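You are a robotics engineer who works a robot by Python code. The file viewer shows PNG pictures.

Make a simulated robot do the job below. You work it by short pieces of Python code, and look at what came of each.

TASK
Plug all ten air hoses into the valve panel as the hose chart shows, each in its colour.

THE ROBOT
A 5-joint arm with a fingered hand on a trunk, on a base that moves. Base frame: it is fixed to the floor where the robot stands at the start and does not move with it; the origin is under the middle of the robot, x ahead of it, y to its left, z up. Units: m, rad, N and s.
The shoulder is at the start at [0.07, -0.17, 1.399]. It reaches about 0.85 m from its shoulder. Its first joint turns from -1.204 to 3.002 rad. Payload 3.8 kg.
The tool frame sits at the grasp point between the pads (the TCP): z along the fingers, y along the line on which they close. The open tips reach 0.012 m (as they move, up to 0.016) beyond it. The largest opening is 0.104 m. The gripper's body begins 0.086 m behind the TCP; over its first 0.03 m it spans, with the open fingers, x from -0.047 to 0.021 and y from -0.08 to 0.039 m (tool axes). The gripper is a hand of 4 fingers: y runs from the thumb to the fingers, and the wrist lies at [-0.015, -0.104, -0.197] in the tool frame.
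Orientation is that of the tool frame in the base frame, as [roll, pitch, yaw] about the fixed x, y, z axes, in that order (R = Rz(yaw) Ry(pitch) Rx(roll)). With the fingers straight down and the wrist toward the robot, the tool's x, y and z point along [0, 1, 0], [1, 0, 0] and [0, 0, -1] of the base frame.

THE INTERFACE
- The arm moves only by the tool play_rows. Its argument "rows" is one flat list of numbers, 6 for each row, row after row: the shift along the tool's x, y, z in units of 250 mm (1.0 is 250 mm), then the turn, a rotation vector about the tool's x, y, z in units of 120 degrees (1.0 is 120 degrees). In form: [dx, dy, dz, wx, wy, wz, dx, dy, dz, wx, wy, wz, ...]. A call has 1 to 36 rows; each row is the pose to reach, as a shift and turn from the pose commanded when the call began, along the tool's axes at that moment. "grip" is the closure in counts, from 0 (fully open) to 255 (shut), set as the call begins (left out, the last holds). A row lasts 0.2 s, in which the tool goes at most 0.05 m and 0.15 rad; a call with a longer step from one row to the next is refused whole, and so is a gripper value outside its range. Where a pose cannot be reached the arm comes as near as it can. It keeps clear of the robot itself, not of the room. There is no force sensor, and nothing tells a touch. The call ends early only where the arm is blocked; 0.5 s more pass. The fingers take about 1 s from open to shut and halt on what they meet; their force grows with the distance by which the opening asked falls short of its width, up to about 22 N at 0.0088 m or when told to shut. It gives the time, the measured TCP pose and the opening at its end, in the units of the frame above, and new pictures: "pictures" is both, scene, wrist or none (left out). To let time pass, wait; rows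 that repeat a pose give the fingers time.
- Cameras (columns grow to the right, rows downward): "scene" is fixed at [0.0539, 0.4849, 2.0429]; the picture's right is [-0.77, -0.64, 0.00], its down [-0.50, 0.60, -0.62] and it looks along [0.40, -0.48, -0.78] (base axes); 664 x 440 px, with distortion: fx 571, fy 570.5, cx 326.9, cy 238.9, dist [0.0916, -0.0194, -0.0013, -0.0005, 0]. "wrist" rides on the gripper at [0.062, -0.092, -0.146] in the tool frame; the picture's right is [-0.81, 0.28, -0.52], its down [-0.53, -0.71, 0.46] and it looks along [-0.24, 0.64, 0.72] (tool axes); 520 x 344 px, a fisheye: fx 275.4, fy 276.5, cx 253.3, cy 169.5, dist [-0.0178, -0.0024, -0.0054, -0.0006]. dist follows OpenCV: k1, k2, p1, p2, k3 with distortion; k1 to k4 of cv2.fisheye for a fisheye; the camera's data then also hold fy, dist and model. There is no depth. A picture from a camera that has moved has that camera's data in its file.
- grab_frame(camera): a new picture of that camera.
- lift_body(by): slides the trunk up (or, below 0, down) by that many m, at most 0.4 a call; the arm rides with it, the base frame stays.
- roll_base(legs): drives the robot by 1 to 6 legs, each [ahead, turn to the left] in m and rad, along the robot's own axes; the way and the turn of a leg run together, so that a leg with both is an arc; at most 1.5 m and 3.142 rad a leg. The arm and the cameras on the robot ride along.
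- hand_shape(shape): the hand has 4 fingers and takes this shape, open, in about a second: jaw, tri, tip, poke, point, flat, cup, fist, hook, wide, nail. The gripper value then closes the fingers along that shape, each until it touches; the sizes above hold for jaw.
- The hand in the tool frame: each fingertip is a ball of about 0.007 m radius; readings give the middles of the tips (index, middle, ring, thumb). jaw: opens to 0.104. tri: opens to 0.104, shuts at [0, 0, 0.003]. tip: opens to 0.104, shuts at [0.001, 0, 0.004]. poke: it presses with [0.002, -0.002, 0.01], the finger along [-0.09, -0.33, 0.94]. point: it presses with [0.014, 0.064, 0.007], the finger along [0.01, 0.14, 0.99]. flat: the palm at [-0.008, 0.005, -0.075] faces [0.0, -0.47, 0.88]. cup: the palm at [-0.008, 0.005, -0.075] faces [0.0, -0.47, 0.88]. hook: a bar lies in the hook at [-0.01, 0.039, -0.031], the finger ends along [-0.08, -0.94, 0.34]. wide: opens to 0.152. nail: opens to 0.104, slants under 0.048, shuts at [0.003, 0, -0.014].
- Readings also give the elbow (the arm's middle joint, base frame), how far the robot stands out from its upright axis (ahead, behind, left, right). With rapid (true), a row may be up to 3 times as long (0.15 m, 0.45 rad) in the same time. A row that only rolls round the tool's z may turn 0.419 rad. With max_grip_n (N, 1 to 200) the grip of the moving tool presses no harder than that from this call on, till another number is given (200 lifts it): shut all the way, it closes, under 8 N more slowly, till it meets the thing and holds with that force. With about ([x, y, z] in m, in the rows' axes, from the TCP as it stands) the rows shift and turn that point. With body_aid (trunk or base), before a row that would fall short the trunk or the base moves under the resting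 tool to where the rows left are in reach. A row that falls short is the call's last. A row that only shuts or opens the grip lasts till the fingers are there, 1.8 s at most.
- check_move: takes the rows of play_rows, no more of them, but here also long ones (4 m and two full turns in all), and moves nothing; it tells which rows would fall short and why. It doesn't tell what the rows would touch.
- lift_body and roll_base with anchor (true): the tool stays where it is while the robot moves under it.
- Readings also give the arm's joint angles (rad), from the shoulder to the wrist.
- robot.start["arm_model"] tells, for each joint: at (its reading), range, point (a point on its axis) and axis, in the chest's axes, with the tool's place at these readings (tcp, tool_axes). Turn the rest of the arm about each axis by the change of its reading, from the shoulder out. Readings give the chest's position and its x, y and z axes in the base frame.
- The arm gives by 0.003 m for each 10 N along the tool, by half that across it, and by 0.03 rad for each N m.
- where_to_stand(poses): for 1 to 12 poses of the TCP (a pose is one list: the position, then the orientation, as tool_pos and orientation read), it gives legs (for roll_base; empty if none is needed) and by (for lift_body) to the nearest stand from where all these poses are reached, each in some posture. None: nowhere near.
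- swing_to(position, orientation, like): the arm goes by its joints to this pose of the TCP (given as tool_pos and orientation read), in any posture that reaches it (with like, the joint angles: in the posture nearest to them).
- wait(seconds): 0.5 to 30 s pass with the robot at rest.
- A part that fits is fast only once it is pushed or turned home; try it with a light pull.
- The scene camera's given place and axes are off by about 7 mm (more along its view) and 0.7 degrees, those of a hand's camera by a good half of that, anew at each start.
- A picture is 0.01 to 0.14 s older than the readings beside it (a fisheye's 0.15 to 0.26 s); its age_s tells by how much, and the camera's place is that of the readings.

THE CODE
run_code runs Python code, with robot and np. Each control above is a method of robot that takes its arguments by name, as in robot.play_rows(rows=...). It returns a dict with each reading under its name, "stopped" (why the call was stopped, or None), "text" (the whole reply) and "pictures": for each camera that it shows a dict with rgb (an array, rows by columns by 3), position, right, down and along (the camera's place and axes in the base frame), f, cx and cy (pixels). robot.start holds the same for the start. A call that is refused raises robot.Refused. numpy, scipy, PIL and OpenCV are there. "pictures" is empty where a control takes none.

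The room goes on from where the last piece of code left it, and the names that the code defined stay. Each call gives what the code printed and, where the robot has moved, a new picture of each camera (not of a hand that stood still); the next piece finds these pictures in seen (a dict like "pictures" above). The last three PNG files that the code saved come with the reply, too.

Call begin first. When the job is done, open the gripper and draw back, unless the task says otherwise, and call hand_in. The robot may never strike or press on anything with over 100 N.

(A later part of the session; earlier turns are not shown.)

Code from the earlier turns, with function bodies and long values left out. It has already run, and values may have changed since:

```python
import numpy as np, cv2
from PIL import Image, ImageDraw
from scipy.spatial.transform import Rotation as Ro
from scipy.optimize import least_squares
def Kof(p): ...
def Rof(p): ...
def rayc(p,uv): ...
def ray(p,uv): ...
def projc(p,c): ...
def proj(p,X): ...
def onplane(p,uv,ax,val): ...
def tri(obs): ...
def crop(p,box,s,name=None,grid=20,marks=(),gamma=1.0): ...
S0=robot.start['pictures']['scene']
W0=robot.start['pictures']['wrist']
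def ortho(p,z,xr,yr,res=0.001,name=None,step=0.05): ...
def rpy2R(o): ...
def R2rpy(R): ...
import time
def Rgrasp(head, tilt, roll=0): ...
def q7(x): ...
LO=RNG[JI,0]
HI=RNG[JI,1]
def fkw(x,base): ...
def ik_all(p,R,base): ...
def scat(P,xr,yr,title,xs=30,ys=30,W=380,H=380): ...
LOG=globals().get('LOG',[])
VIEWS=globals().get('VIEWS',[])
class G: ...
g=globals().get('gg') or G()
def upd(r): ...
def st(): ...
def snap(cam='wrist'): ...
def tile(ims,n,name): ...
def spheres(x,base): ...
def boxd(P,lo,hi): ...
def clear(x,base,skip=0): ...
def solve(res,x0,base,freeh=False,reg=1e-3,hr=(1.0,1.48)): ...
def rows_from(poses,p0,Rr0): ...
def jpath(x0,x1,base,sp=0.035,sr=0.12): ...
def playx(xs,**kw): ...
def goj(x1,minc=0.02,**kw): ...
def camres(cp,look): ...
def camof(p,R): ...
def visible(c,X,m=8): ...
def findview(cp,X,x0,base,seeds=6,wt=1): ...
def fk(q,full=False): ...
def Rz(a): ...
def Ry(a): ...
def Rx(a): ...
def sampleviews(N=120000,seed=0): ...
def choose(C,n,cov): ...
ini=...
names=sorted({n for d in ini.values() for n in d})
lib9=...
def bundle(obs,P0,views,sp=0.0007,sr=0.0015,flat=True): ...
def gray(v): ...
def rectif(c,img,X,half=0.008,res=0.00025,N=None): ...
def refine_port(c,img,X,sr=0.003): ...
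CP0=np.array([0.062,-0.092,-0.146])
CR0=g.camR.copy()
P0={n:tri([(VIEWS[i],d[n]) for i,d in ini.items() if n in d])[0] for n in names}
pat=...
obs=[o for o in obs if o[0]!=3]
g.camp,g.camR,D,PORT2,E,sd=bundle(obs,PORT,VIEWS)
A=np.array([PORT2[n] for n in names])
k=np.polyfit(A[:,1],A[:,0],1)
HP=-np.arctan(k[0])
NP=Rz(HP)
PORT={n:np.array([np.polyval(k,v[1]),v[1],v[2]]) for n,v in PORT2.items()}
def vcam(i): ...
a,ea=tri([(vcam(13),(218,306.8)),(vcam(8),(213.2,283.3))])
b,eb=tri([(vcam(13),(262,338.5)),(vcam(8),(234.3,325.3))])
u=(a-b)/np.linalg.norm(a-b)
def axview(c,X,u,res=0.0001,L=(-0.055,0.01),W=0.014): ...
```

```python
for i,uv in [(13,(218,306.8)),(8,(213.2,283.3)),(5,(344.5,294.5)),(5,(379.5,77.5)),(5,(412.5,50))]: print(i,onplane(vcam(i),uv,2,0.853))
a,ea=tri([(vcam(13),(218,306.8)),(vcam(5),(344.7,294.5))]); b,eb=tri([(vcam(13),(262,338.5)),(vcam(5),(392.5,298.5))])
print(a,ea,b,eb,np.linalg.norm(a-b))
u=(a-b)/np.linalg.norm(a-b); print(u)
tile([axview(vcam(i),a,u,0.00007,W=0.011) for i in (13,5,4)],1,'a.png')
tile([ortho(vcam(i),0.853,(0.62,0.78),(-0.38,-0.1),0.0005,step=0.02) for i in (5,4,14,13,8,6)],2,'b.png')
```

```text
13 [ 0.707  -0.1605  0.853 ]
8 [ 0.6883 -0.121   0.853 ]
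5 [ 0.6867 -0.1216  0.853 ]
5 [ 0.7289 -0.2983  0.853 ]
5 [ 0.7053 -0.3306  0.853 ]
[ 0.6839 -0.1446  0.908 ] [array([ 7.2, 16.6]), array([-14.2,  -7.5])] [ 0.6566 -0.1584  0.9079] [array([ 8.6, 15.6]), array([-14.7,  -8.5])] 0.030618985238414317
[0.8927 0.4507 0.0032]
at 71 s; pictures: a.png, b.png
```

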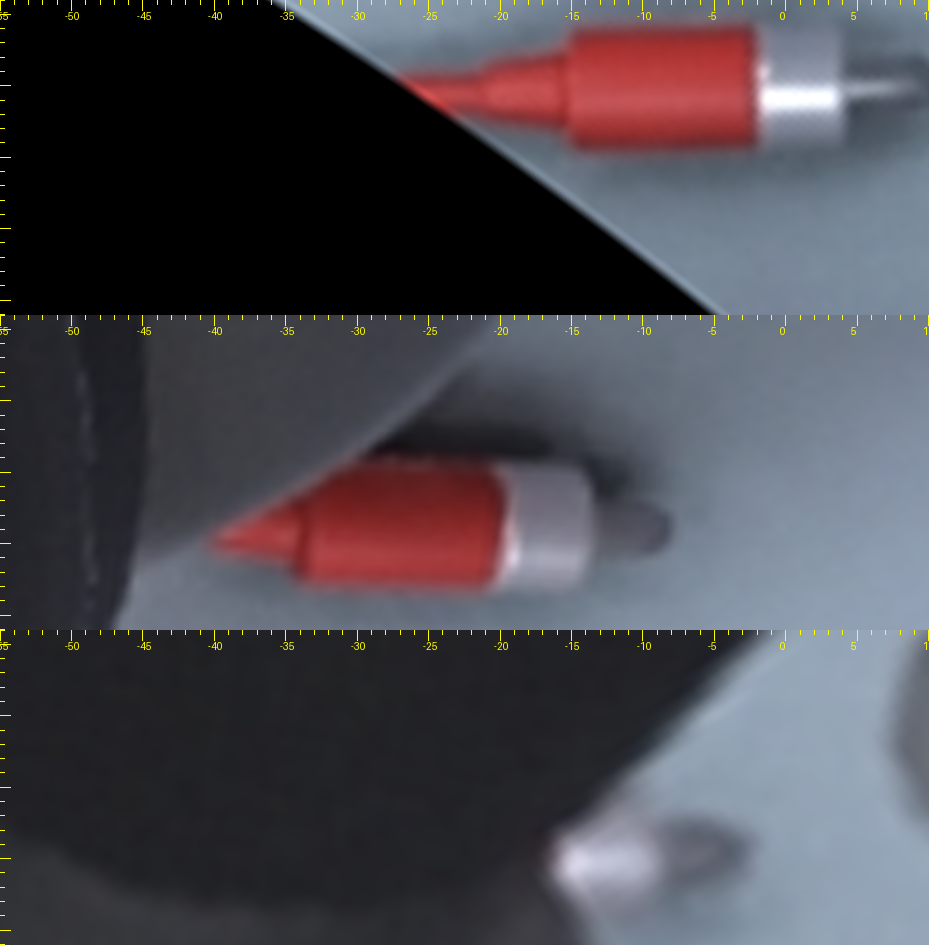

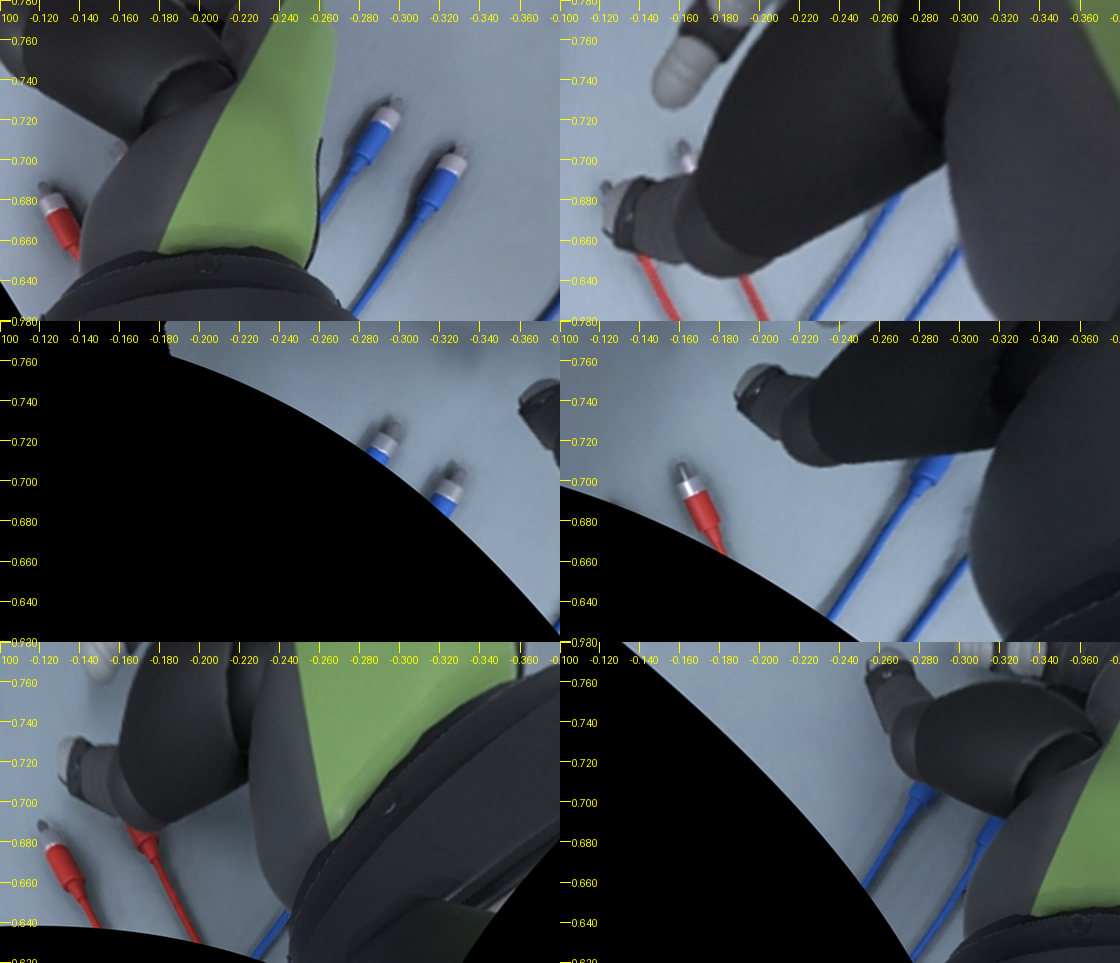

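```python
a,ea=tri([(vcam(8),(213.2,283.3)),(vcam(5),(344.7,294.5))]); b,eb=tri([(vcam(8),(234.3,325.3)),(vcam(5),(392.5,298.5))])
print(a,ea,b,eb,np.linalg.norm(a-b))
u=(a-b)/np.linalg.norm(a-b); print(u)
z=a[2]
a2=onplane(vcam(13),(218,306.8),2,z); b2=onplane(vcam(13),(262,338.5),2,z); u2=(a2-b2)/np.linalg.norm(a2-b2)
tile([axview(vcam(i),a,u,0.00007,W=0.011) for i in (8,5)]+[axview(vcam(13),a2,u2,0.00007,W=0.011)],1,'a.png')
```

```text
[ 0.6858 -0.1229  0.8563] [array([ 0.2, -0. ]), array([-0.1,  0.2])] [ 0.6495 -0.141   0.8562] [array([-1.,  0.]), array([ 0.4, -0.7])] 0.04049321358831535
[0.8953 0.4454 0.0031]
at 71 s; pictures: a.png
```

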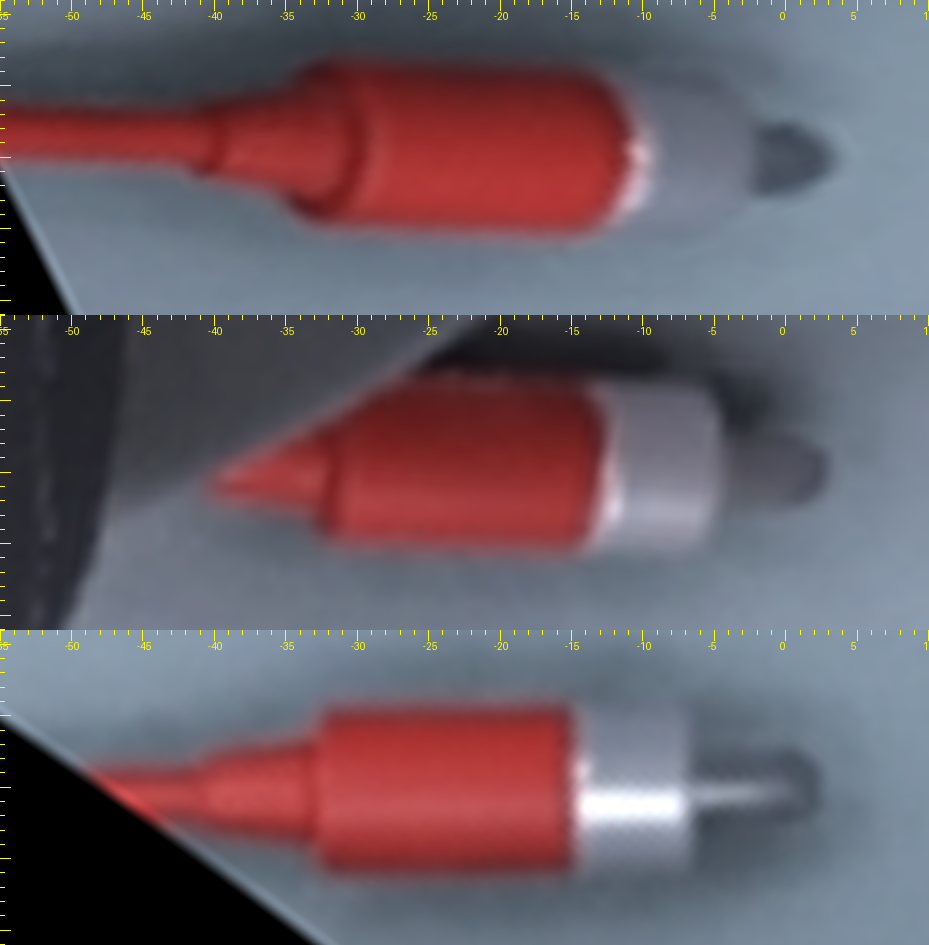

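```python
ZT=0.8503; ZA=0.8563
lib10=r'''
PROF=[(0,0),(-.0008,.0019),(-.0028,.0028),(-.009,.0028),(-.009,.0057),(-.017,.0057),(-.017,.0059),(-.0353,.0059),(-.0353,.0037),(-.0435,.0026)]
def plug_edges(c,T,u,parts='all'):
    """model edge points (3D), with a second point giving the outward normal, and a label"""
    d=T-0.02*u-c['position']; d/=np.linalg.norm(d); w=np.cross(u,d); w/=np.linalg.norm(w); n=np.cross(u,w)
    if n@d>0: n=-n
    P=[];Q=[];L=[]; back=(d@u)>0; e=0.0005
    for lab,s0,s1,r0,r1,k in [(0,-.003,-.0075,.0028,.0028,4),(1,-.0098,-.0165,.0057,.0057,5),(2,-.018,-.0345,.0059,.0059,10),(3,-.038,-.043,.0034,.0027,3)]:
        for t in np.linspace(0,1,k):
            for sg in(1,-1):
                x=T+u*(s0+(s1-s0)*t)+sg*w*(r0+(r1-r0)*t); P.append(x); Q.append(x+sg*w*e); L.append(lab)
    up=u-(u@d)*d; up/=np.linalg.norm(up)
    for a in np.linspace(-1.2,1.2,7):
        m=up*np.cos(a)+w*np.sin(a); x=T-u*.0028+m*.0028; P.append(x); Q.append(x+m*e); L.append(0)
    for lab,s,r,sn in [(4,-.017,.0059,1),(5,-.009,.0057,1 if back else -1),(6,-.0353,.0059,-1 if back else 1)]:
        for a in np.linspace(-1.15,1.15,8):
            if lab!=4 and abs(a)<0.6 and (lab==6 or not back): continue
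            x=T+u*s+r*(sn*n*np.cos(a)+w*np.sin(a)); P.append(x); Q.append(x+u*e*(1 if lab!=6 else -1)); L.append(lab)
    return np.array(P),np.array(Q),np.array(L)
def draw_plug(im,c,T,u,box,s,col='lime'):
    P,Q,L=plug_edges(c,T,u); uv=proj(c,P); d=ImageDraw.Draw(im)
    for x,y in uv:
        X=(x+.5-box[0])*s; Y=(y+.5-box[1])*s; d.ellipse([X-1,Y-1,X+1,Y+1],fill=col)
def samp(I,uv):
    from scipy.ndimage import map_coordinates
    return np.stack([map_coordinates(I[...,k],[uv[:,1],uv[:,0]],order=1,mode='nearest') for k in range(I.shape[2])],1)
def colmask(rgb,col):
    I=rgb.astype(np.float32); r,gr,b=I[...,0],I[...,1],I[...,2]; s=I.sum(2)+15
    if col=='red': return np.clip(((r-(gr+b)/2)/s+.05)/.35,0,1)
    if col=='blue': return np.clip(((b-r)/s-.09)/.25,0,1)
    if col=='yellow': return np.clip((((r+gr)/2-b)/s+.05)/.3,0,1)
    if col=='black':
        v=I.mean(2); m=cv2.medianBlur(v.astype(np.uint8),51).astype(np.float32); m=np.maximum(m,np.percentile(v,60)*.8)
        return np.clip((1-v/m-.25)/.45,0,1)*(1-np.clip(((b-r)/s-.1)/.1,0,1))
def render(c,T,u,rays):
    """soft sleeve+tail+hose-stub silhouette for unit rays; collar hides sleeve when seen from the front"""
    o=c['position']-T; ou=o@u; du=rays@u; op=o-ou*u; dp=rays-du[:,None]*u
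    a=(dp**2).sum(1); t0=-(dp@op)/a; dist=np.sqrt(np.maximum(op@op-t0*t0*a,0)); s0=ou+t0*du
    px=np.linalg.norm(o)/c['f']*0.55; sg=lambda x:1/(1+np.exp(-np.clip(x/px*1.8,-30,30)))
    sa=np.sqrt(a.mean())
    def cyl(r,sA,sB,capA):
        h=np.sqrt(np.maximum(r*r-dist**2,0)/a)*du; sin_=s0-h; sout=s0+h
        hi=np.maximum(sin_,sout); lo=np.minimum(sin_,sout)
        front=sg((sA-(lo if capA else sin_))*sa)
        return sg(r-dist)*front*sg((hi-sB)*sa)
    m=cyl(.0059,-.017,-.0353,False)
    m=np.maximum(m,cyl(.0032,-.035,-.0435,True)); m=np.maximum(m,cyl(.002,-.043,-.05,True))
    return m,dist,s0
def fit_table(c,col,G0,phi0,sr=0.008,sa=0.3,z=None,occ=None):
    """G = sleeve middle (26 mm behind the tip)"""
    from scipy.optimize import minimize
    z=ZA if z is None else z
    M=colmask(c['rgb'],col); G0=np.array([G0[0],G0[1],z]); uv0=proj(c,G0); rad=int((0.028+sr)*c['f']/np.linalg.norm(G0-c['position'])*1.2)+2
    H,W=M.shape; ys,xs=np.mgrid[max(0,int(uv0[1])-rad):min(H,int(uv0[1])+rad),max(0,int(uv0[0])-rad):min(W,int(uv0[0])+rad)]
    ok=np.ones(xs.shape,bool) if occ is None else occ[ys,xs]==0
    xs=xs[ok]; ys=ys[ok]; rays=ray(c,np.c_[xs,ys]); m=M[ys,xs]
    def cost(v):
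        u=np.array([np.cos(v[2]),np.sin(v[2]),0]); T=np.array([v[0],v[1],z])+u*.026
        r,_,_=render(c,T,u,rays); return -(r*(m-0.45)).sum()
    k=max(1,int(round(sr/0.003))); st_=[(G0[0]+i*sr/k,G0[1]+j*sr/k,phi0+a) for i in range(-k,k+1) for j in range(-k,k+1) for a in np.linspace(-sa,sa,2*int(np.ceil(sa/.3))+1)]
    v=np.array(min(st_,key=cost)); sc=np.array([.002,.002,.1])
    s=minimize(lambda q:cost(v+q*sc),np.zeros(3),method='Nelder-Mead',options=dict(initial_simplex=np.r_[np.zeros((1,3)),np.eye(3)],xatol=.01,fatol=.01))
    v=v+s.x*sc; return np.array([v[0],v[1],z]),v[2]
def uof(phi): return np.array([np.cos(phi),np.sin(phi),0])
def show_plug(c,T,u,half=32,s=8,gamma=0.8,extra=()):
    uv=proj(c,T-0.02*u); box=(int(uv[0])-half,int(uv[1])-half,int(uv[0])+half,int(uv[1])+half)
    im=crop(c,box,s,grid=10,gamma=gamma,marks=extra); draw_plug(im,c,T,u,box,s); return im
'''
open('lib10.py','w').write(lib10); exec(lib10)
ims=[];ref={}
for key,i,col,G0,ph in [('red1',8,'red',(0.665,-0.133),.45),('red2',13,'red',(0.686,-0.171),.45),('bM1',5,'blue',(0.71,-0.284),-.6),('bM2',5,'blue',(0.686,-0.317),-.6),('bL1',12,'blue',(0.73,0.185),1.78),('bL2',12,'blue',(0.69,0.18),1.78)]:
    c=vcam(i); G_,p_=fit_table(c,col,G0,ph,sr=0.012); print(key,G_,np.degrees(p_)); ref[key]=(G_,p_,col); ims.append(show_plug(c,G_+.026*uof(p_),uof(p_),s=6))
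tile(ims,3,'a.png')
```

```text
red1 [ 0.6641 -0.1345  0.8563] 28.744475255635624
red2 [ 0.6845 -0.1699  0.8563] 25.154659176059248
bM1 [ 0.7066 -0.2833  0.8563] -33.87280666145982
bM2 [ 0.6837 -0.3159  0.8563] -32.191433152788335
bL1 [0.7256 0.184  0.8563] 101.79051528475723
bL2 [0.6849 0.1776 0.8563] 105.66480969527683
at 71 s; pictures: a.png
```

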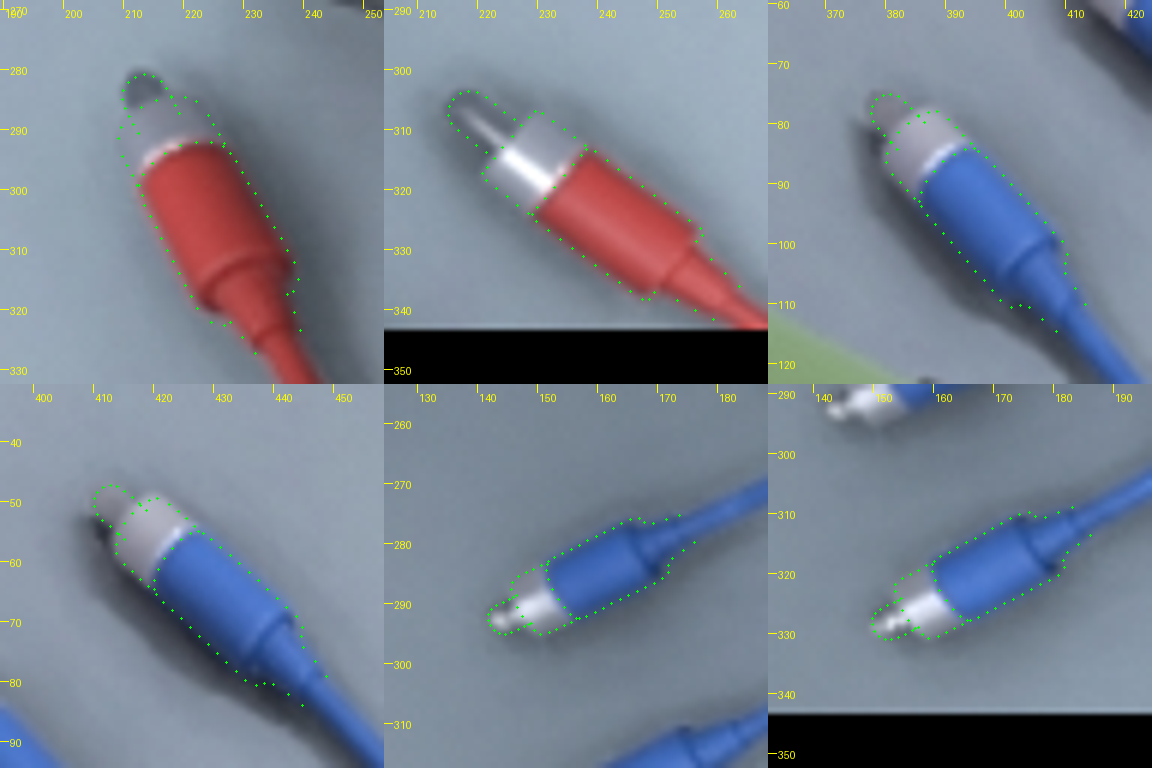

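```python
SS=[snap('scene') for i in range(4)]
Sm=dict(S0); Sm['rgb']=np.mean([s['rgb'] for s in SS],0).astype(np.uint8)
X=[];U=[]
for key,(G_,p_,col) in ref.items():
    Gs,ps=fit_table(Sm,col,G_,p_,sr=0.015); X.append(G_); U.append(proj(Sm,Gs)); print(key,Gs-G_,np.degrees(ps-p_).round(1))
for n,uv in dict(LOCA=(321.3,144),PALA=(321.4,167.6),FEEDA=(157,267.7),FEEDB=(177.3,252.8),STAA=(165.3,289.3),STAB=(184.2,274.3),P=(220.2,228.4),R=(289.3,175.7),REG=(158.3,236.6)).items():
    X.append(PORT[n]); U.append(uv)
X=np.array(X);U=np.array(U)
def scam(z,rgb=None):
    c={k:S0[k] for k in('f','fy','cx','cy','dist','model')}; M=Rof(S0)@Ro.from_rotvec(z[3:]).as_matrix()
    c.update(position=S0['position']+z[:3],right=M[:,0],down=M[:,1],along=M[:,2],rgb=rgb); return c
s=least_squares(lambda z:np.r_[(proj(scam(z),X)-U).ravel()/.3,z[:3]/.01,z[3:]/.015],np.zeros(6),loss='soft_l1'); ZS=s.x
print(ZS,(proj(scam(ZS),X)-U).round(1).tolist())
def scene(n=3):
    return scam(ZS,np.mean([robot.grab_frame(camera='scene')['pictures']['scene']['rgb'] for i in range(n)],0).astype(np.uint8))
Sc=scam(ZS,Sm['rgb'])
PL={}
im=ortho(Sc,ZA,(0.38,0.88),(-0.6,0.32),0.0008); d=ImageDraw.Draw(im)
for key,col,G0,ph in [('y1','yellow',(.51,.205),80),('y2','yellow',(.472,.213),80),('kA1','black',(.605,.18),140),('kA2','black',(.577,.155),140),('kB1','black',(.54,.027),-158),('kB2','black',(.55,-.01),-158),('bB1','blue',(.585,-.09),-150),('bB2','blue',(.603,-.123),-150),('kF1','black',(.478,-.353),-92),('kF2','black',(.436,-.353),-92),('bR1','blue',(.58,-.348),143),('bR2','blue',(.555,-.378),143),('kR1','black',(.535,-.435),170),('kR2','black',(.534,-.472),170)]:
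    G0=onplane(Sc,proj(S0,[*G0,0.84]),2,ZA); G_,p_=fit_table(Sc,col,G0,np.radians(ph),sr=0.009); PL[key]=(G_,p_,col)
PL.update(ref)
for key,(G_,p_,col) in PL.items():
    print(key,G_[:2],round(np.degrees(p_))); f=lambda X:((0.32-X[1])/.0008,(0.88-X[0])/.0008)
    d.line([f(G_),f(G_+.045*uof(p_))],fill='magenta'); d.text(f(G_+.055*uof(p_)),key,fill='white')
im.save('a.png')
```

```text
red1 [ 0.0077 -0.0031  0.    ] -2.0
red2 [ 0.0072 -0.0043  0.    ] -2.1
bM1 [ 0.0066 -0.0032  0.    ] -0.3
bM2 [ 0.0075 -0.004   0.    ] -0.1
bL1 [ 0.0081 -0.0033  0.    ] -0.3
bL2 [ 0.0079 -0.0034  0.    ] 0.7
[-0.0002  0.0026  0.0019 -0.0037  0.003  -0.0035] [[0.2, -0.1], [-0.2, 0.0], [-0.0, -0.4], [0.1, 0.0], [0.1, -0.0], [0.0, 0.0], [-0.0, 0.4], [-0.0, -0.1], [-0.2, 0.2], [-0.2, -0.0], [-0.1, -0.1], [0.1, 0.1], [-0.1, 0.1], [0.2, 0.1], [0.2, -0.2]]
y1 [0.4979 0.2123] 80
y2 [0.4585 0.219 ] 79
kA1 [0.5884 0.19  ] 140
kA2 [0.5601 0.1633] 140
kB1 [0.5283 0.0292] -150
kB2 [ 0.5352 -0.0006] -157
bB1 [ 0.5686 -0.08  ] -150
bB2 [ 0.5896 -0.1095] -145
kF1 [ 0.4653 -0.3378] -94
kF2 [ 0.4245 -0.3347] -91
bR1 [ 0.5659 -0.331 ] 144
bR2 [ 0.542  -0.3613] 137
kR1 [ 0.5227 -0.4169] 165
kR2 [ 0.5214 -0.4554] 162
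red1 [ 0.6641 -0.1345] 29
red2 [ 0.6845 -0.1699] 25
bM1 [ 0.7066 -0.2833] -34
bM2 [ 0.6837 -0.3159] -32
bL1 [0.7256 0.184 ] 102
bL2 [0.6849 0.1776] 106
at 71 s; pictures: a.png
```

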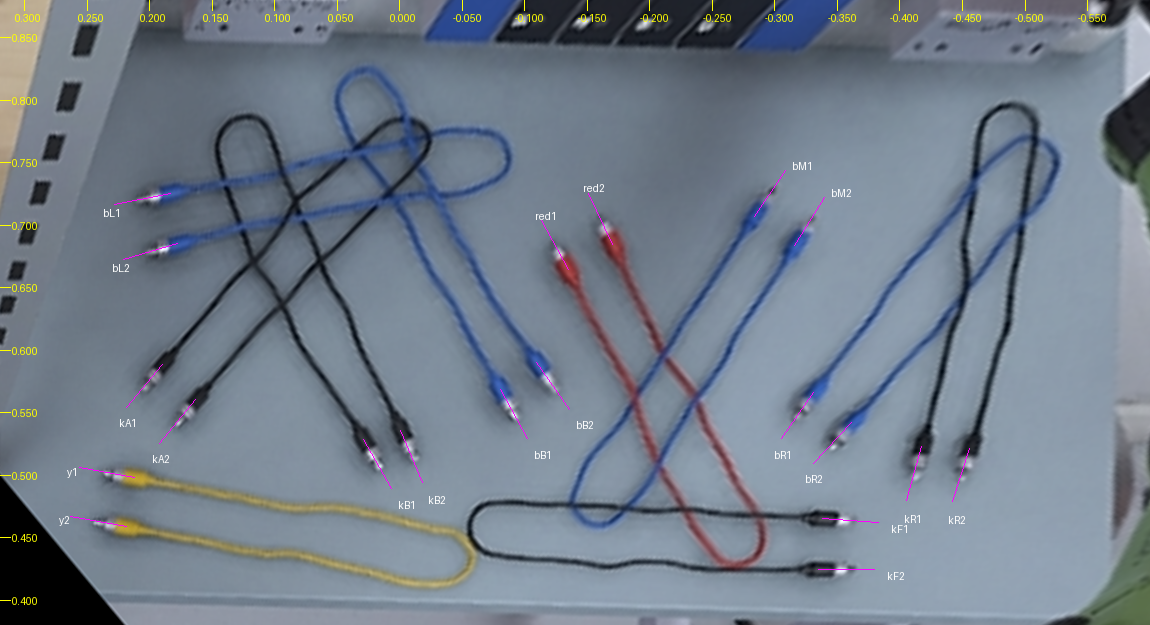

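```python
print([l['stands out'] for l in LOG[-8:]])
print([onplane(W0,uv,2,z) for uv in [(8,234),(60,273),(80,322)] for z in (0.2,0.3)])
lib11=r'''
GT=np.array([0.0007,0,0.0035])
OBST=np.array([[.445,-.537],[.46,.28],[.50,.36],[.50,.5],[.50,.7],[.45,-.75]])
def base_clear(b):
    P=(OBST-np.array(b[:2]))@Rz(b[2])[:2,:2]
    return (boxd(P,(-.272,-.309),(.30,.309))-0.03).min()
def pick_pose(G_,phi,tilt,dz=0.001,roll=0):
    R=Rgrasp(phi,tilt,roll); return np.array([G_[0],G_[1],ZA+dz])-R@GT,R
def ins_pose(n,roll,tilt=np.radians(30),back=0):
    R=Rgrasp(HP,tilt,roll); return PORT[n]-NP[:,0]*(0.017+back)-R@GT,R
def margin(x): return min((x[:5]-LO).min(),(HI-x[:5]).min())
def jac(x,base):
    p,R=fkw(x,base); J=np.zeros((6,6))
    for i in range(6):
        y=x.copy(); y[i]+=1e-4; p2,R2=fkw(y,base); M=R2@R.T
        J[:3,i]=(p2-p)/1e-4; J[3:,i]=np.array([M[2,1]-M[1,2],M[0,2]-M[2,0],M[1,0]-M[0,1]])/2e-4
    return J
def sens(x,base,free):
    """at fixed trunk: joint motion and turn about the free axis per metre of TCP shift"""
    J=jac(x,base); A=np.c_[J[:,:5],-np.r_[0,0,0,free]]
    try: S=np.linalg.solve(A,np.r_[np.eye(3),np.zeros((3,3))])
    except: return 1e9,1e9
    return np.linalg.norm(S[:5],2),np.linalg.norm(S[5])
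def good(x,hmax=1.47): return margin(x)>0.08 and 1.12<x[5]<hmax and x[2]>0.45 and abs(x[1])>0.2
def best_pick(G_,phi,base,tilts=(30,26,34)):
    o=[]
    for t in tilts:
        p,R=pick_pose(G_,phi,np.radians(t))
        for x in ik_all(p,R,base):
            if good(x,1.45) and clear(x,base,4)>0.008:
                sj,sf=sens(x,base,R[:,1]); o.append((abs(t-30)*.15+sj*.05+sf*.1+max(0,.25-margin(x))*5,x,t))
        if o: break
    return min(o,key=lambda a:a[0]) if o else None
def best_ins(n,base,rolls,pref=None):
    o=[]; pref=np.mean(rolls) if pref is None else pref
    for r in rolls:
        p,R=ins_pose(n,np.radians(r))
        for x in ik_all(p,R,base):
            if good(x) and clear(x,base,2)>-0.002:
                sj,sf=sens(x,base,NP[:,0]); o.append((abs(r-pref)*.03+sj*.05+sf*.1+max(0,.25-margin(x))*5,x,r))
    return min(o,key=lambda a:a[0]) if o else None
BG=[(x,y,np.radians(a)) for x in (-0.1,-0.04,0.02,0.08,0.14) for y in np.arange(-0.5,0.45,0.06) for a in range(-10,131,5)]
BG=[b for b in BG if base_clear(b)>0.02]
'''
open('lib11.py','w').write(lib11); exec(lib11); XF=0.803
t0=time.time(); print(len(BG))
PK={k:{b:best_pick(PL[k][0],PL[k][1],b,(30,)) for b in BG} for k in ['kR1','kB1','kA1','kF1','bB1','bM1','y1','bL1']}
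IN={n:{b:best_ins(n,b,(-8,0,8)) for b in BG} for n in ['V3B','PALB','STAB','REG','SIL']}
print(time.time()-t0)
def mapim(dd,title):
    ims=[]
    for xb in (-0.1,-0.04,0.02,0.08,0.14):
        ims.append(scat([(b[1]*100,np.degrees(b[2]),v[1][5]) for b,v in dd.items() if v and b[0]==xb],(-50,50),(-10,130),title+' x=%s'%xb,xs=25,ys=30,W=150,H=120))
    o=Image.new('RGB',(750,120))
    for i,m in enumerate(ims): o.paste(m,(150*i,0))
    return o
tile([mapim(v,k) for k,v in {**PK,**IN}.items()],2,'a.png')
```

```text
[[0.603, 0.272, 0.309, 0.47], [0.603, 0.272, 0.309, 0.47], [0.456, 0.272, 0.309, 0.661], [0.456, 0.272, 0.309, 0.661], [0.404, 0.272, 0.309, 0.794], [0.404, 0.272, 0.309, 0.794], [0.332, 0.272, 0.309, 0.905], [0.332, 0.272, 0.309, 0.905]]
[array([0.2401, 0.1199, 0.2   ]), array([0.2382, 0.0786, 0.3   ]), array([ 0.2483, -0.1056,  0.2   ]), array([ 0.2455, -0.1225,  0.3   ]), array([ 0.1437, -0.2314,  0.2   ]), array([ 0.1522, -0.2348,  0.3   ])]
1840
47.34903836250305
at 71 s; pictures: a.png
```

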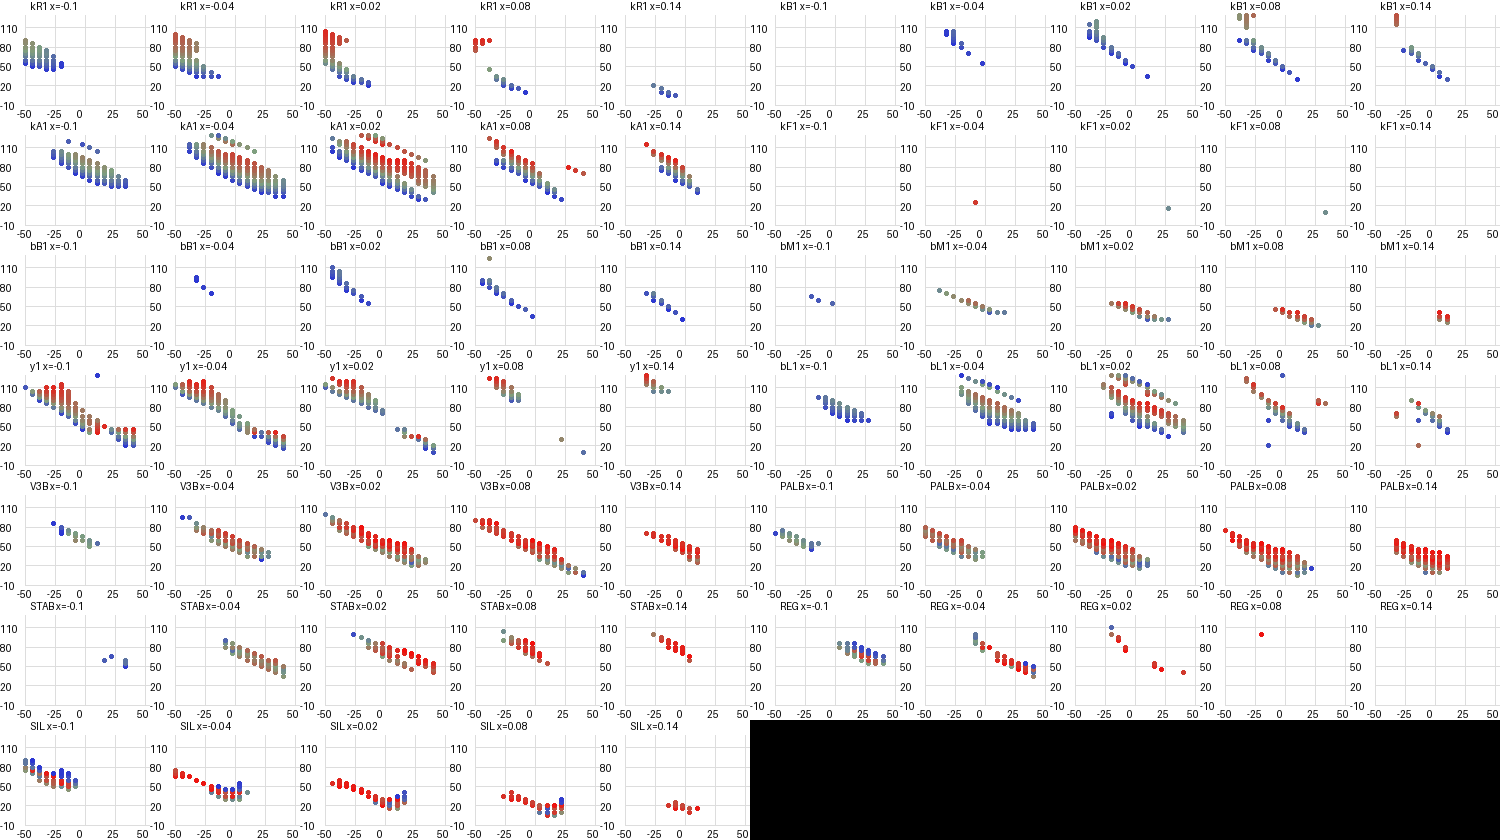

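```python
def bearing(c,uv):
    d=ray(c,uv); return c['position'][:2],d[:2]/np.linalg.norm(d[:2])
def isect(a,b):
    t=np.linalg.solve(np.c_[a[1],-b[1]],b[0]-a[0]); return a[0]+t[0]*a[1]
c2=vcam(2)
print(isect(bearing(Sc,(150,395)),bearing(c2,(111,50))),isect(bearing(Sc,(172,385)),bearing(c2,(133,50))),isect(bearing(Sc,(172,385)),bearing(c2,(111,50))))
print(onplane(c2,(86,61),2,ZT),onplane(c2,(272,65),2,ZT))
k='kR1'
for n in ['PALB','V3B']:
  o=[]
  for b,v in PK[k].items():
    if not v: continue
    for b2,w in IN[n].items():
        if w and b2[:2]==b[:2]: o.append((v[0]+w[0]+abs(b2[2]-b[2])*1.5,b,b2[2],v,w))
  o.sort(key=lambda a:a[0])
  for a in o[:6]: print(n,round(a[0],2),np.round(a[1],2),round(a[2],2),a[3][1].round(2),a[4][1].round(2),a[4][2])
st()
```

```text
[0.4808 0.3839] [0.5115 0.3389] [0.4707 0.3522]
[0.4164 0.3189 0.8503] [0.8726 0.3096 0.8503]
PALB 2.06 [-0.04 -0.32  0.61] 0.87 [-0.84  1.99  1.38  1.05  1.77  1.13] [ 0.46  0.92  1.2  -1.73  2.18  1.22] 0
PALB 2.08 [-0.04 -0.26  0.61] 0.79 [-0.94  1.91  1.23  1.17  1.65  1.16] [ 0.49  0.92  1.19 -1.68  2.1   1.21] 0
PALB 2.09 [-0.04 -0.32  0.7 ] 0.87 [-0.93  1.86  1.32  1.03  1.68  1.18] [ 0.46  0.92  1.2  -1.73  2.18  1.22] 0
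PALB 2.12 [ 0.02 -0.26  0.44] 0.61 [-0.87  2.07  1.52  1.01  1.67  1.14] [ 0.46  0.74  1.44 -1.76  2.13  1.24] 8
PALB 2.13 [-0.04 -0.38  0.79] 0.87 [-0.91  1.83  1.4   0.91  1.73  1.19] [ 0.54  0.82  1.15 -1.7   2.24  1.24] 8
PALB 2.14 [ 0.02 -0.14  0.35] 0.52 [-0.96  2.06  1.21  1.32  1.54  1.13] [ 0.51  0.86  1.41 -1.73  1.93  1.18] 0
V3B 2.02 [ 0.02 -0.44  1.75] 1.57 [-0.9   0.7   0.51  1.23  1.35  1.42] [ 0.56  0.97  0.63 -1.72  2.59  1.3 ] 0
V3B 2.08 [ 0.02 -0.5   1.75] 1.75 [-0.89  0.76  0.68  1.05  1.41  1.42] [ 0.68  1.16  0.5  -1.77  2.49  1.21] 0
V3B 2.17 [ 0.02 -0.5   1.83] 1.75 [-0.82  0.68  0.46  1.19  1.4   1.43] [ 0.68  1.16  0.5  -1.77  2.49  1.21] 0
V3B 2.2 [ 0.02 -0.44  1.66] 1.57 [-0.96  0.78  0.71  1.1   1.36  1.41] [ 0.56  0.97  0.63 -1.72  2.59  1.3 ] 0
V3B 2.32 [ 0.02 -0.44  1.57] 1.57 [-1.    0.87  0.88  1.    1.38  1.4 ] [ 0.56  0.97  0.63 -1.72  2.59  1.3 ] 0
V3B 2.39 [ 0.02 -0.38  1.66] 1.48 [-0.97  0.73  0.58  1.25  1.31  1.39] [ 0.46  0.87  0.6  -1.57  2.65  1.38] 0
p [ 0.7573 -0.5078  1.012 ] rpy [153.2 -15.8  30.5] x [-0.124   1.131   0.724  -0.703   2.002   1.3984] base [-0.0013  0.0016  0.698 ] w 0.0223
at 71 s; pictures: none, as the robot has not moved
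```

```python
lib12=r'''
def posik(P,x0,base,reg=0.03):
    return solve(lambda p,R:p+R@GT-P,x0,base,reg=reg)
def tcp(x,base): p,R=fkw(x,base); return p+R@GT
def pathclear(xs,base,skip=0): return min(clear(x,base,skip) for x in xs)
'''
open('lib12.py','w').write(lib12); exec(lib12)
x1,e=posik(np.array([0.66,-0.45,1.03]),g.x,g.base); print(x1,pathclear(jpath(g.x,x1,g.base),g.base))
goj(x1,0.015); st()
x2,e=solve(lambda p,R:np.r_[p-[0.66,-0.28,1.0],0.2*(R@np.array([.866,0,.5])-[1,0,0])],np.array([0.3,0.8,1.4,-1.5,1.9,g.x[5]]),g.base); print(x2,e)
goj(x2); st()
for dv in ([0.02,0,0],[0,0.02,0],[0,0,0.02],[-.02,-.02,-.02]):
    p0,Ra=g.p.copy(),g.R.copy()
    rows=rows_from([(p0+np.array(dv)*t,Ra) for t in (.25,.5,.75,1)],p0,Ra)
    print(robot.check_move(rows=rows)['text'])
    r=upd(robot.play_rows(rows=rows)); print((g.p-p0)*1000,np.degrees(Ro.from_matrix(g.R@Ra.T).as_rotvec()).round(2),g.x, [l for l in r['text'].split('\n') if 'short' in l or 'row' in l])
```

```text
[-0.1633  1.1013  1.1487 -1.5808  1.8673  1.3984] 0.04791125103816219
p [ 0.6651 -0.4525  1.0298] rpy [146.6   3.6  10.8] x [-0.169   1.101   1.155  -1.585   1.871   1.3984] base [-0.0013  0.0016  0.698 ] w 0.0223
[-0.2345  0.979   1.6291 -1.6754  2.4899  1.3984] 9.366071277685565e-06
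p [ 0.6627 -0.2825  1.0004] rpy [164.3 -28.9   8. ] x [-0.232   0.981   1.625  -1.674   2.485   1.3984] base [-0.0013  0.0016  0.698 ] w 0.0223
every row is in reach
fingertips at the last pose, as now bent (base frame): [[0.686, -0.3, 1.002], [0.652, -0.27, 1.036], [0.634, -0.267, 1.034], [0.685, -0.264, 0.994]]
[20.2 -0.7  2.5] [ 0.77  0.28 -0.02] [-0.166   0.972   1.552  -1.634   2.431   1.3984] []
would fall short: row 1, 2, 3, 4 (row 1: the arm can't take that pose from this posture; short by 0.007 m and 0.017 rad; no clear posture reaches the last pose from here; with body_aid the robot looks for a place from which the rows are in reach)
fingertips at the last pose, as now bent (base frame): [[0.686, -0.28, 1.002], [0.652, -0.25, 1.036], [0.634, -0.247, 1.034], [0.685, -0.244, 0.994]]
[ 0.2  0.2 -0.1] [0. 0. 0.] [-0.166   0.97    1.552  -1.634   2.431   1.3984] ["out of reach, approached as far as the arm can: row 1 (row 1: the arm can't take that pose from this posture; short by 0.007 m and 0.017 rad)"]
would fall short: row 2, 3, 4 (row 2: the arm can't take that pose from this posture; short by 0.005 m and 0.0 rad; no clear posture reaches the last pose from here; it does with the tool turned by [0.0, 0.506, -0.122] rad about the base axes; with body_aid the robot looks for a place from which the rows are in reach)
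fingertips at the last pose, as now bent (base frame): [[0.685, -0.301, 1.024], [0.651, -0.272, 1.057], [0.633, -0.269, 1.055], [0.684, -0.265, 1.016]]
[0.6 1.9 7.8] [-0.52 -0.3  -0.02] [-0.162   0.983   1.569  -1.655   2.429   1.3984] ["out of reach, approached as far as the arm can: row 3 (row 3: the arm can't take that pose from this posture; short by 0.007 m and 0.017 rad)"]
would fall short: row 4 (row 4: the arm can't take that pose from this posture; short by 0.009 m and 0.017 rad; no clear posture reaches the last pose from here; it does with the base 0.6 m ahead and 0.0 to the left and the trunk moved by -0.15; with body_aid the robot looks for a place from which the rows are in reach)
fingertips at the last pose, as now bent (base frame): [[0.666, -0.32, 0.992], [0.632, -0.29, 1.025], [0.614, -0.287, 1.023], [0.665, -0.284, 0.984]]
[-14.6 -14.6 -16.2] [-0.43 -0.52 -0.11] [-0.239   0.988   1.574  -1.62    2.496   1.3984] ["out of reach, approached as far as the arm can: row 4 (row 4: the arm can't take that pose from this posture; short by 0.009 m and 0.017 rad)"]
at 77 s; pictures: scene, wrist
```

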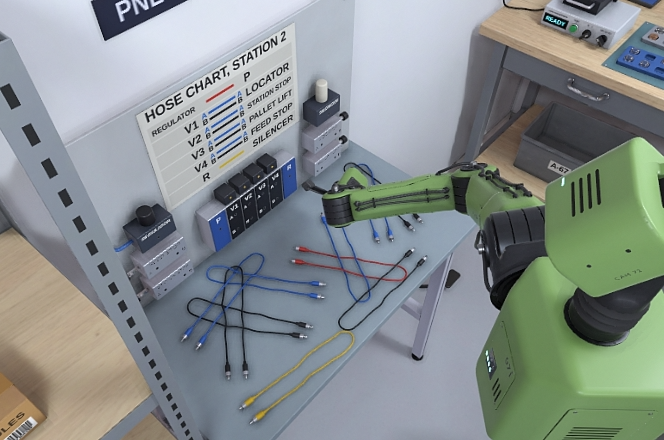

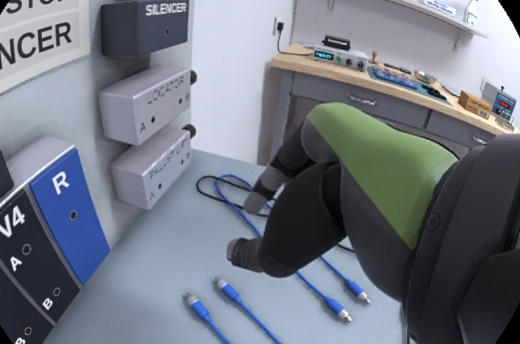

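```python
lib13=r'''
import itertools
wrap=lambda a:(a+np.pi)%(2*np.pi)-np.pi
def lift(dh):
    if abs(dh)>0.0015: upd(robot.lift_body(by=float(np.clip(dh,-.4,.4))))
def turn(a):
    if abs(a)>0.004: upd(robot.roll_base(legs=[[0,float(a)]]))
def legs_to(b0,b1):
    d=np.array(b1[:2])-b0[:2]; L=np.linalg.norm(d)
    if L<0.012: return [[[0,wrap(b1[2]-b0[2])]]]
    o=[]
    for s in(1,-1):
        a=np.arctan2(s*d[1],s*d[0]); o.append([[0,wrap(a-b0[2])],[s*L,0],[0,wrap(b1[2]-a)]])
    return sorted(o,key=lambda l:abs(l[0][1])+abs(l[2][1]))
def sweep(b0,legs):
    b=np.array(b0,float); o=[b.copy()]
    for L,a in legs:
        n=int(max(abs(L)/.03,abs(a)/.06))+1
        for i in range(n): b=b+[L/n*np.cos(b[2]+a/n/2),L/n*np.sin(b[2]+a/n/2),a/n]; o.append(b.copy())
    return o
def tuck(z=1.07,xy=(0.20,-0.36)):
    P=Rz(g.base[2])@np.array([*xy,z])+[g.base[0],g.base[1],0]; best=None
    for s in (g.x,np.r_[-.9,1.5,2.3,-.5,1.5,g.x[5]],np.r_[-.5,1.5,2.2,-.5,1.7,g.x[5]]):
        x,e=posik(P,s,g.base); xs=jpath(g.x,x,g.base)
        if e<0.02 and pathclear(xs,g.base)>0.015 and min(tcp(v,g.base)[2] for v in xs)>min(g.p[2],z)-0.03: best=x; break
    if best is None: raise Exception('no tuck')
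    goj(best,0.015)
def travel(b1):
    for legs in legs_to(g.base,b1)[:1]:
        bs=sweep(g.base,legs); cb=min(base_clear(b) for b in bs); ca=min(clear(g.x,b) for b in bs)
        if cb>0.0 and ca>0.04: break
    else: raise Exception('travel blocked %s %s %s'%(legs,cb,ca))
    legs=[[float(a),float(b)] for a,b in legs if abs(a)+abs(b)>0.004]
    if legs: upd(robot.roll_base(legs=legs))
    if abs(wrap(b1[2]-g.base[2]))>0.012: turn(wrap(b1[2]-g.base[2]))
def plan_move(xa,ba,xb,psib,Pvia=None,zmin=0.90,xmax=0.76):
    """stages of arm / lift / turn from (xa,ba) to (xb,heading psib); TCP kept near a line"""
    bb=np.array([ba[0],ba[1],psib]); Pa=tcp(xa,ba); Pb=tcp(xb,bb)
    K=int(np.ceil(max(abs(psib-ba[2])/0.22,abs(xb[5]-xa[5])/0.09,np.abs(xb-xa)[:5].max()/0.6,1)))
    ops=[]; x=xa.copy(); b=np.array(ba,float); worst=1; dev=0
    for k in range(1,K+1):
        t=k/K; bk=np.array([ba[0],ba[1],ba[2]+(psib-ba[2])*t]); xn=xa+(xb-xa)*t; P=Pa+(Pb-Pa)*t
        if Pvia is not None: P=P+4*t*(1-t)*np.array(Pvia)
        xk=xb.copy() if k==K else posik(P,xn,bk)[0]
        best=None
        for perm in itertools.permutations('alt'):
            y=x.copy(); c=b.copy(); o=[]; S=[]
            for op in perm:
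                if op=='a':
                    y2=np.r_[xk[:5],y[5]]; S+=[(v,c.copy()) for v in jpath(y,y2,c)]; y=y2; o.append(('a',y2.copy()))
                elif op=='l' and abs(xk[5]-y[5])>1e-4: y=y.copy(); y[5]=xk[5]; S.append((y,c.copy())); o.append(('l',xk[5]))
                elif op=='t' and abs(bk[2]-c[2])>1e-4:
                    S.append((y,(c+bk)/2)); c=bk.copy(); S.append((y,c)); o.append(('t',bk[2]))
            T=np.array([tcp(*s) for s in S]); cl=min(clear(*s) for s in S)
            dv=np.linalg.norm(T-(P+tcp(x,b))/2,axis=1).max()
            sc=dv+20*max(0,0.035-cl)+10*max(0,zmin-T[:,2].min())+10*max(0,T[:,0].max()-xmax)
            if best is None or sc<best[0]: best=(sc,o,cl,T)
        ops+=best[1]; worst=min(worst,best[2]); x=xk; b=bk
        dev=np.vstack([dev,best[3]]) if k>1 else best[3]
    return ops,worst,dev
def run_ops(ops,**kw):
    xs=[]; last=g.x.copy()
    def flush():
        nonlocal xs
        if xs and not playx(xs,**kw): raise Exception('arm move failed')
        xs=[]
    for op,v in ops:
        if op=='a':
            a=xs[-1] if xs else g.x; v=np.r_[v[:5],g.x[5]]; xs+=jpath(a,v,g.base,g.sp,g.sr)
        elif op=='l': flush(); lift(v-g.x[5])
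        else: flush(); turn(v-g.base[2])
    flush()
def move(xb,psib=None,minc=0.012,dry=False,**kw):
    psib=g.base[2] if psib is None else psib
    for via in (None,(0,0,0.06),(-0.06,0,0.04),(-0.1,0,0.08)):
        ops,cl,T=plan_move(g.x,g.base,np.array(xb),psib,via,**kw)
        if cl>minc and T[:,2].min()>min(0.89,g.p[2]-.01,T[-1,2]-.005) and T[:,0].max()<max(0.775,g.p[0]+.01,T[-1,0]+.005): break
    else: raise Exception('no path %s %s %s'%(cl,T.min(0),T.max(0)))
    print('move',''.join(o[0] for o in ops),'clear %.3f'%cl,'box',T.min(0).round(2),T.max(0).round(2))
    if not dry: run_ops(ops)
g.sp=0.03; g.sr=0.11
def stands(G_,phi,n,rolls,xys,pref=None,psis=np.radians(np.arange(0,121,4))):
    o=[]
    for xy in xys:
        bs=[(xy[0],xy[1],a) for a in psis]; bs=[b for b in bs if base_clear(b)>0.02]
        pk=[(b,best_pick(G_,phi,b,(30,))) for b in bs]; pk=[a for a in pk if a[1]]
        if not pk: continue
        ii=[(b,best_ins(n,b,rolls,pref)) for b in bs]; ii=[a for a in ii if a[1]]
        c=[(v[0]+w[0]+abs(b2[2]-b[2])*1.2+0.15*np.abs(v[1]-w[1]).sum(),b,b2[2],v,w) for b,v in pk for b2,w in ii]
        if c: o.append(min(c,key=lambda a:a[0]))
    o.sort(key=lambda a:a[0]); return o
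def pstands(o,k=6):
    for a in o[:k]: print(round(a[0],2),np.round(a[1],2),round(a[2],2),a[3][1].round(2),a[4][1].round(2),a[4][2])
'''
open('lib13.py','w').write(lib13); exec(lib13)
o=stands(*PL['kR2'][:2],'PALB',(0,8,16),[(x,y) for x in(-0.04,0,0.04) for y in (-0.15,-0.22,-0.29,-0.36)],pref=8); pstands(o)
lift(1.44-g.x[5]); tuck(); st()
```

```text
2.75 [ 0.   -0.29  0.49] 0.7 [-0.9   1.98  1.43  1.02  1.67  1.16] [ 0.42  0.75  1.29 -1.64  2.21  1.28] 8
2.8 [-0.04 -0.36  0.63] 0.84 [-0.86  1.94  1.39  0.99  1.76  1.16] [ 0.56  0.82  1.18 -1.72  2.2   1.23] 8
2.83 [-0.04 -0.29  0.56] 0.77 [-0.89  1.95  1.26  1.15  1.7   1.14] [ 0.49  0.78  1.   -1.45  2.21  1.31] 8
2.89 [ 0.   -0.22  0.42] 0.63 [-0.93  2.01  1.27  1.21  1.62  1.14] [ 0.4   0.73  1.12 -1.42  2.18  1.34] 8
2.91 [ 0.04 -0.29  0.42] 0.7 [-0.91  2.02  1.58  0.91  1.64  1.17] [ 0.26  0.72  1.38 -1.61  2.33  1.34] 8
2.93 [ 0.04 -0.22  0.35] 0.56 [-0.94  2.04  1.42  1.09  1.58  1.16] [ 0.34  0.71  1.39 -1.6   2.17  1.3 ] 8
Traceback (most recent call last):
  File "code26", line 98, in <module>
    lift(1.44-g.x[5]); tuck(); st()
                       ~~~~^^
Exception: no tuck
at 78 s; pictures: scene, wrist
```

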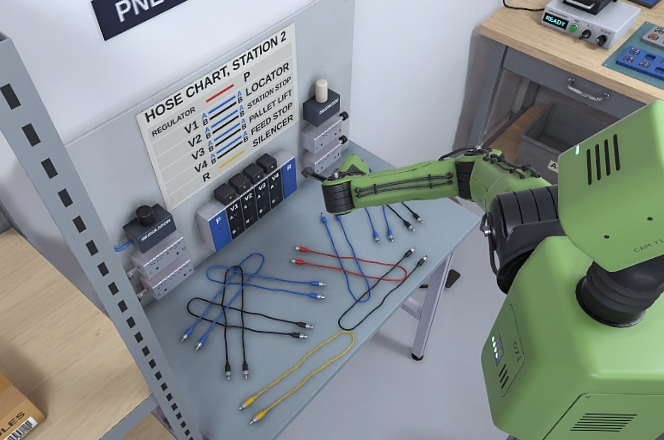

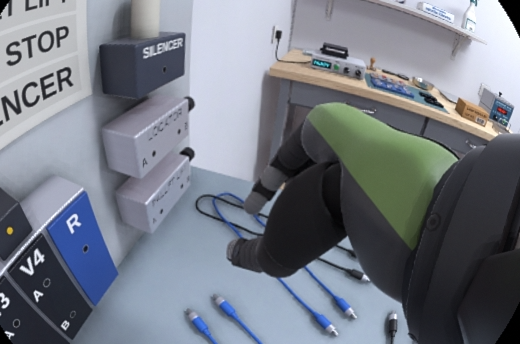

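```python
st()
P=Rz(g.base[2])@np.array([.2,-.36,1.07])
for s in (g.x,np.r_[-.9,1.5,2.3,-.5,1.5,g.x[5]],np.r_[-.5,1.5,2.2,-.5,1.7,g.x[5]]):
    x,e=posik(P,s,g.base); xs=jpath(g.x,x,g.base); print(x,e,pathclear(xs,g.base),min(tcp(v,g.base)[2] for v in xs))
```

```text
p [ 0.6684 -0.2967  1.0345] rpy [163.9 -29.3   7.8] x [-0.239   0.988   1.576  -1.623   2.496   1.4396] base [-0.0013  0.0016  0.698 ] w 0.0223
[-0.6664  0.8157  2.4833 -1.9771  2.1562  1.4396] 0.043462626691456265 0.056809626549858175 1.009837253046776
[-1.1219  1.5398  2.4833 -1.2767  1.3204  1.4396] 0.04948461991442012 0.0611261915333959 1.0252053820835292
[-1.1219  1.533   2.4833 -1.3057  1.4802  1.4396] 0.04965520797299758 0.05783739437283127 1.0251445240186867
at 78 s; pictures: none, as the robot has not moved
```

```python
lib14=r'''
def tuck(z=1.06,xy=(0.24,-0.42)):
    P=Rz(g.base[2])@np.array([*xy,z])+[g.base[0],g.base[1],0]; best=None
    for s in (g.x,np.r_[-.9,1.5,2.3,-.5,1.5,g.x[5]],np.r_[-.5,1.5,2.2,-.5,1.7,g.x[5]]):
        x,e=posik(P,s,g.base); xs=jpath(g.x,x,g.base)
        if e<0.06 and pathclear(xs,g.base)>0.015 and min(tcp(v,g.base)[2] for v in xs)>min(g.p[2],z)-0.04: best=x; break
    if best is None: raise Exception('no tuck')
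    goj(best,0.015)
'''
open('lib14.py','w').write(lib14); exec(lib14)
tuck(); st()
travel((0.0,-0.29,0.49)); st(); print(g.r['text'])
```

```text
p [ 0.4555 -0.1686  1.0594] rpy [173.4 -16.9  26.4] x [-0.651   0.939   2.447  -1.979   2.457   1.4392] base [-0.0013  0.0016  0.698 ] w 0.0223
p [ 0.4131 -0.5505  1.0587] rpy [173.4 -16.9  13.9] x [-0.649   0.935   2.445  -1.979   2.457   1.4384] base [-0.0008 -0.2896  0.482 ] w 0.0223
clock: 87.6
tool_pos: [0.4131, -0.5505, 1.0587]
orientation: [3.027, -0.295, 0.243]
width: 0.0223
shape: tip
fingertips: [[0.0012, 0.0187, 0.0045], [-0.0085, -0.0033, -0.0466], [-0.025, -0.0074, -0.0553], [0.0003, -0.0191, 0.0028]]
joint angles: [-0.649, 0.935, 0.0, 2.445, 0.0, -1.979, 2.457]
elbow: [0.1876, -0.6965, 1.2608]
trunk travel left (down, up): [-0.891, 0.049]
robot x, y, heading: [-0.0008, -0.2896, 0.482]
stands out: [0.306, 0.272, 0.309, 0.523]
chest position: [0.0032, -0.2893, 1.4384]
chest axes: [[0.8843, 0.4669, -0.0002], [-0.4669, 0.8843, 0.0001], [0.0003, 0.0, 1.0]]
at 88 s; pictures: scene, wrist
```

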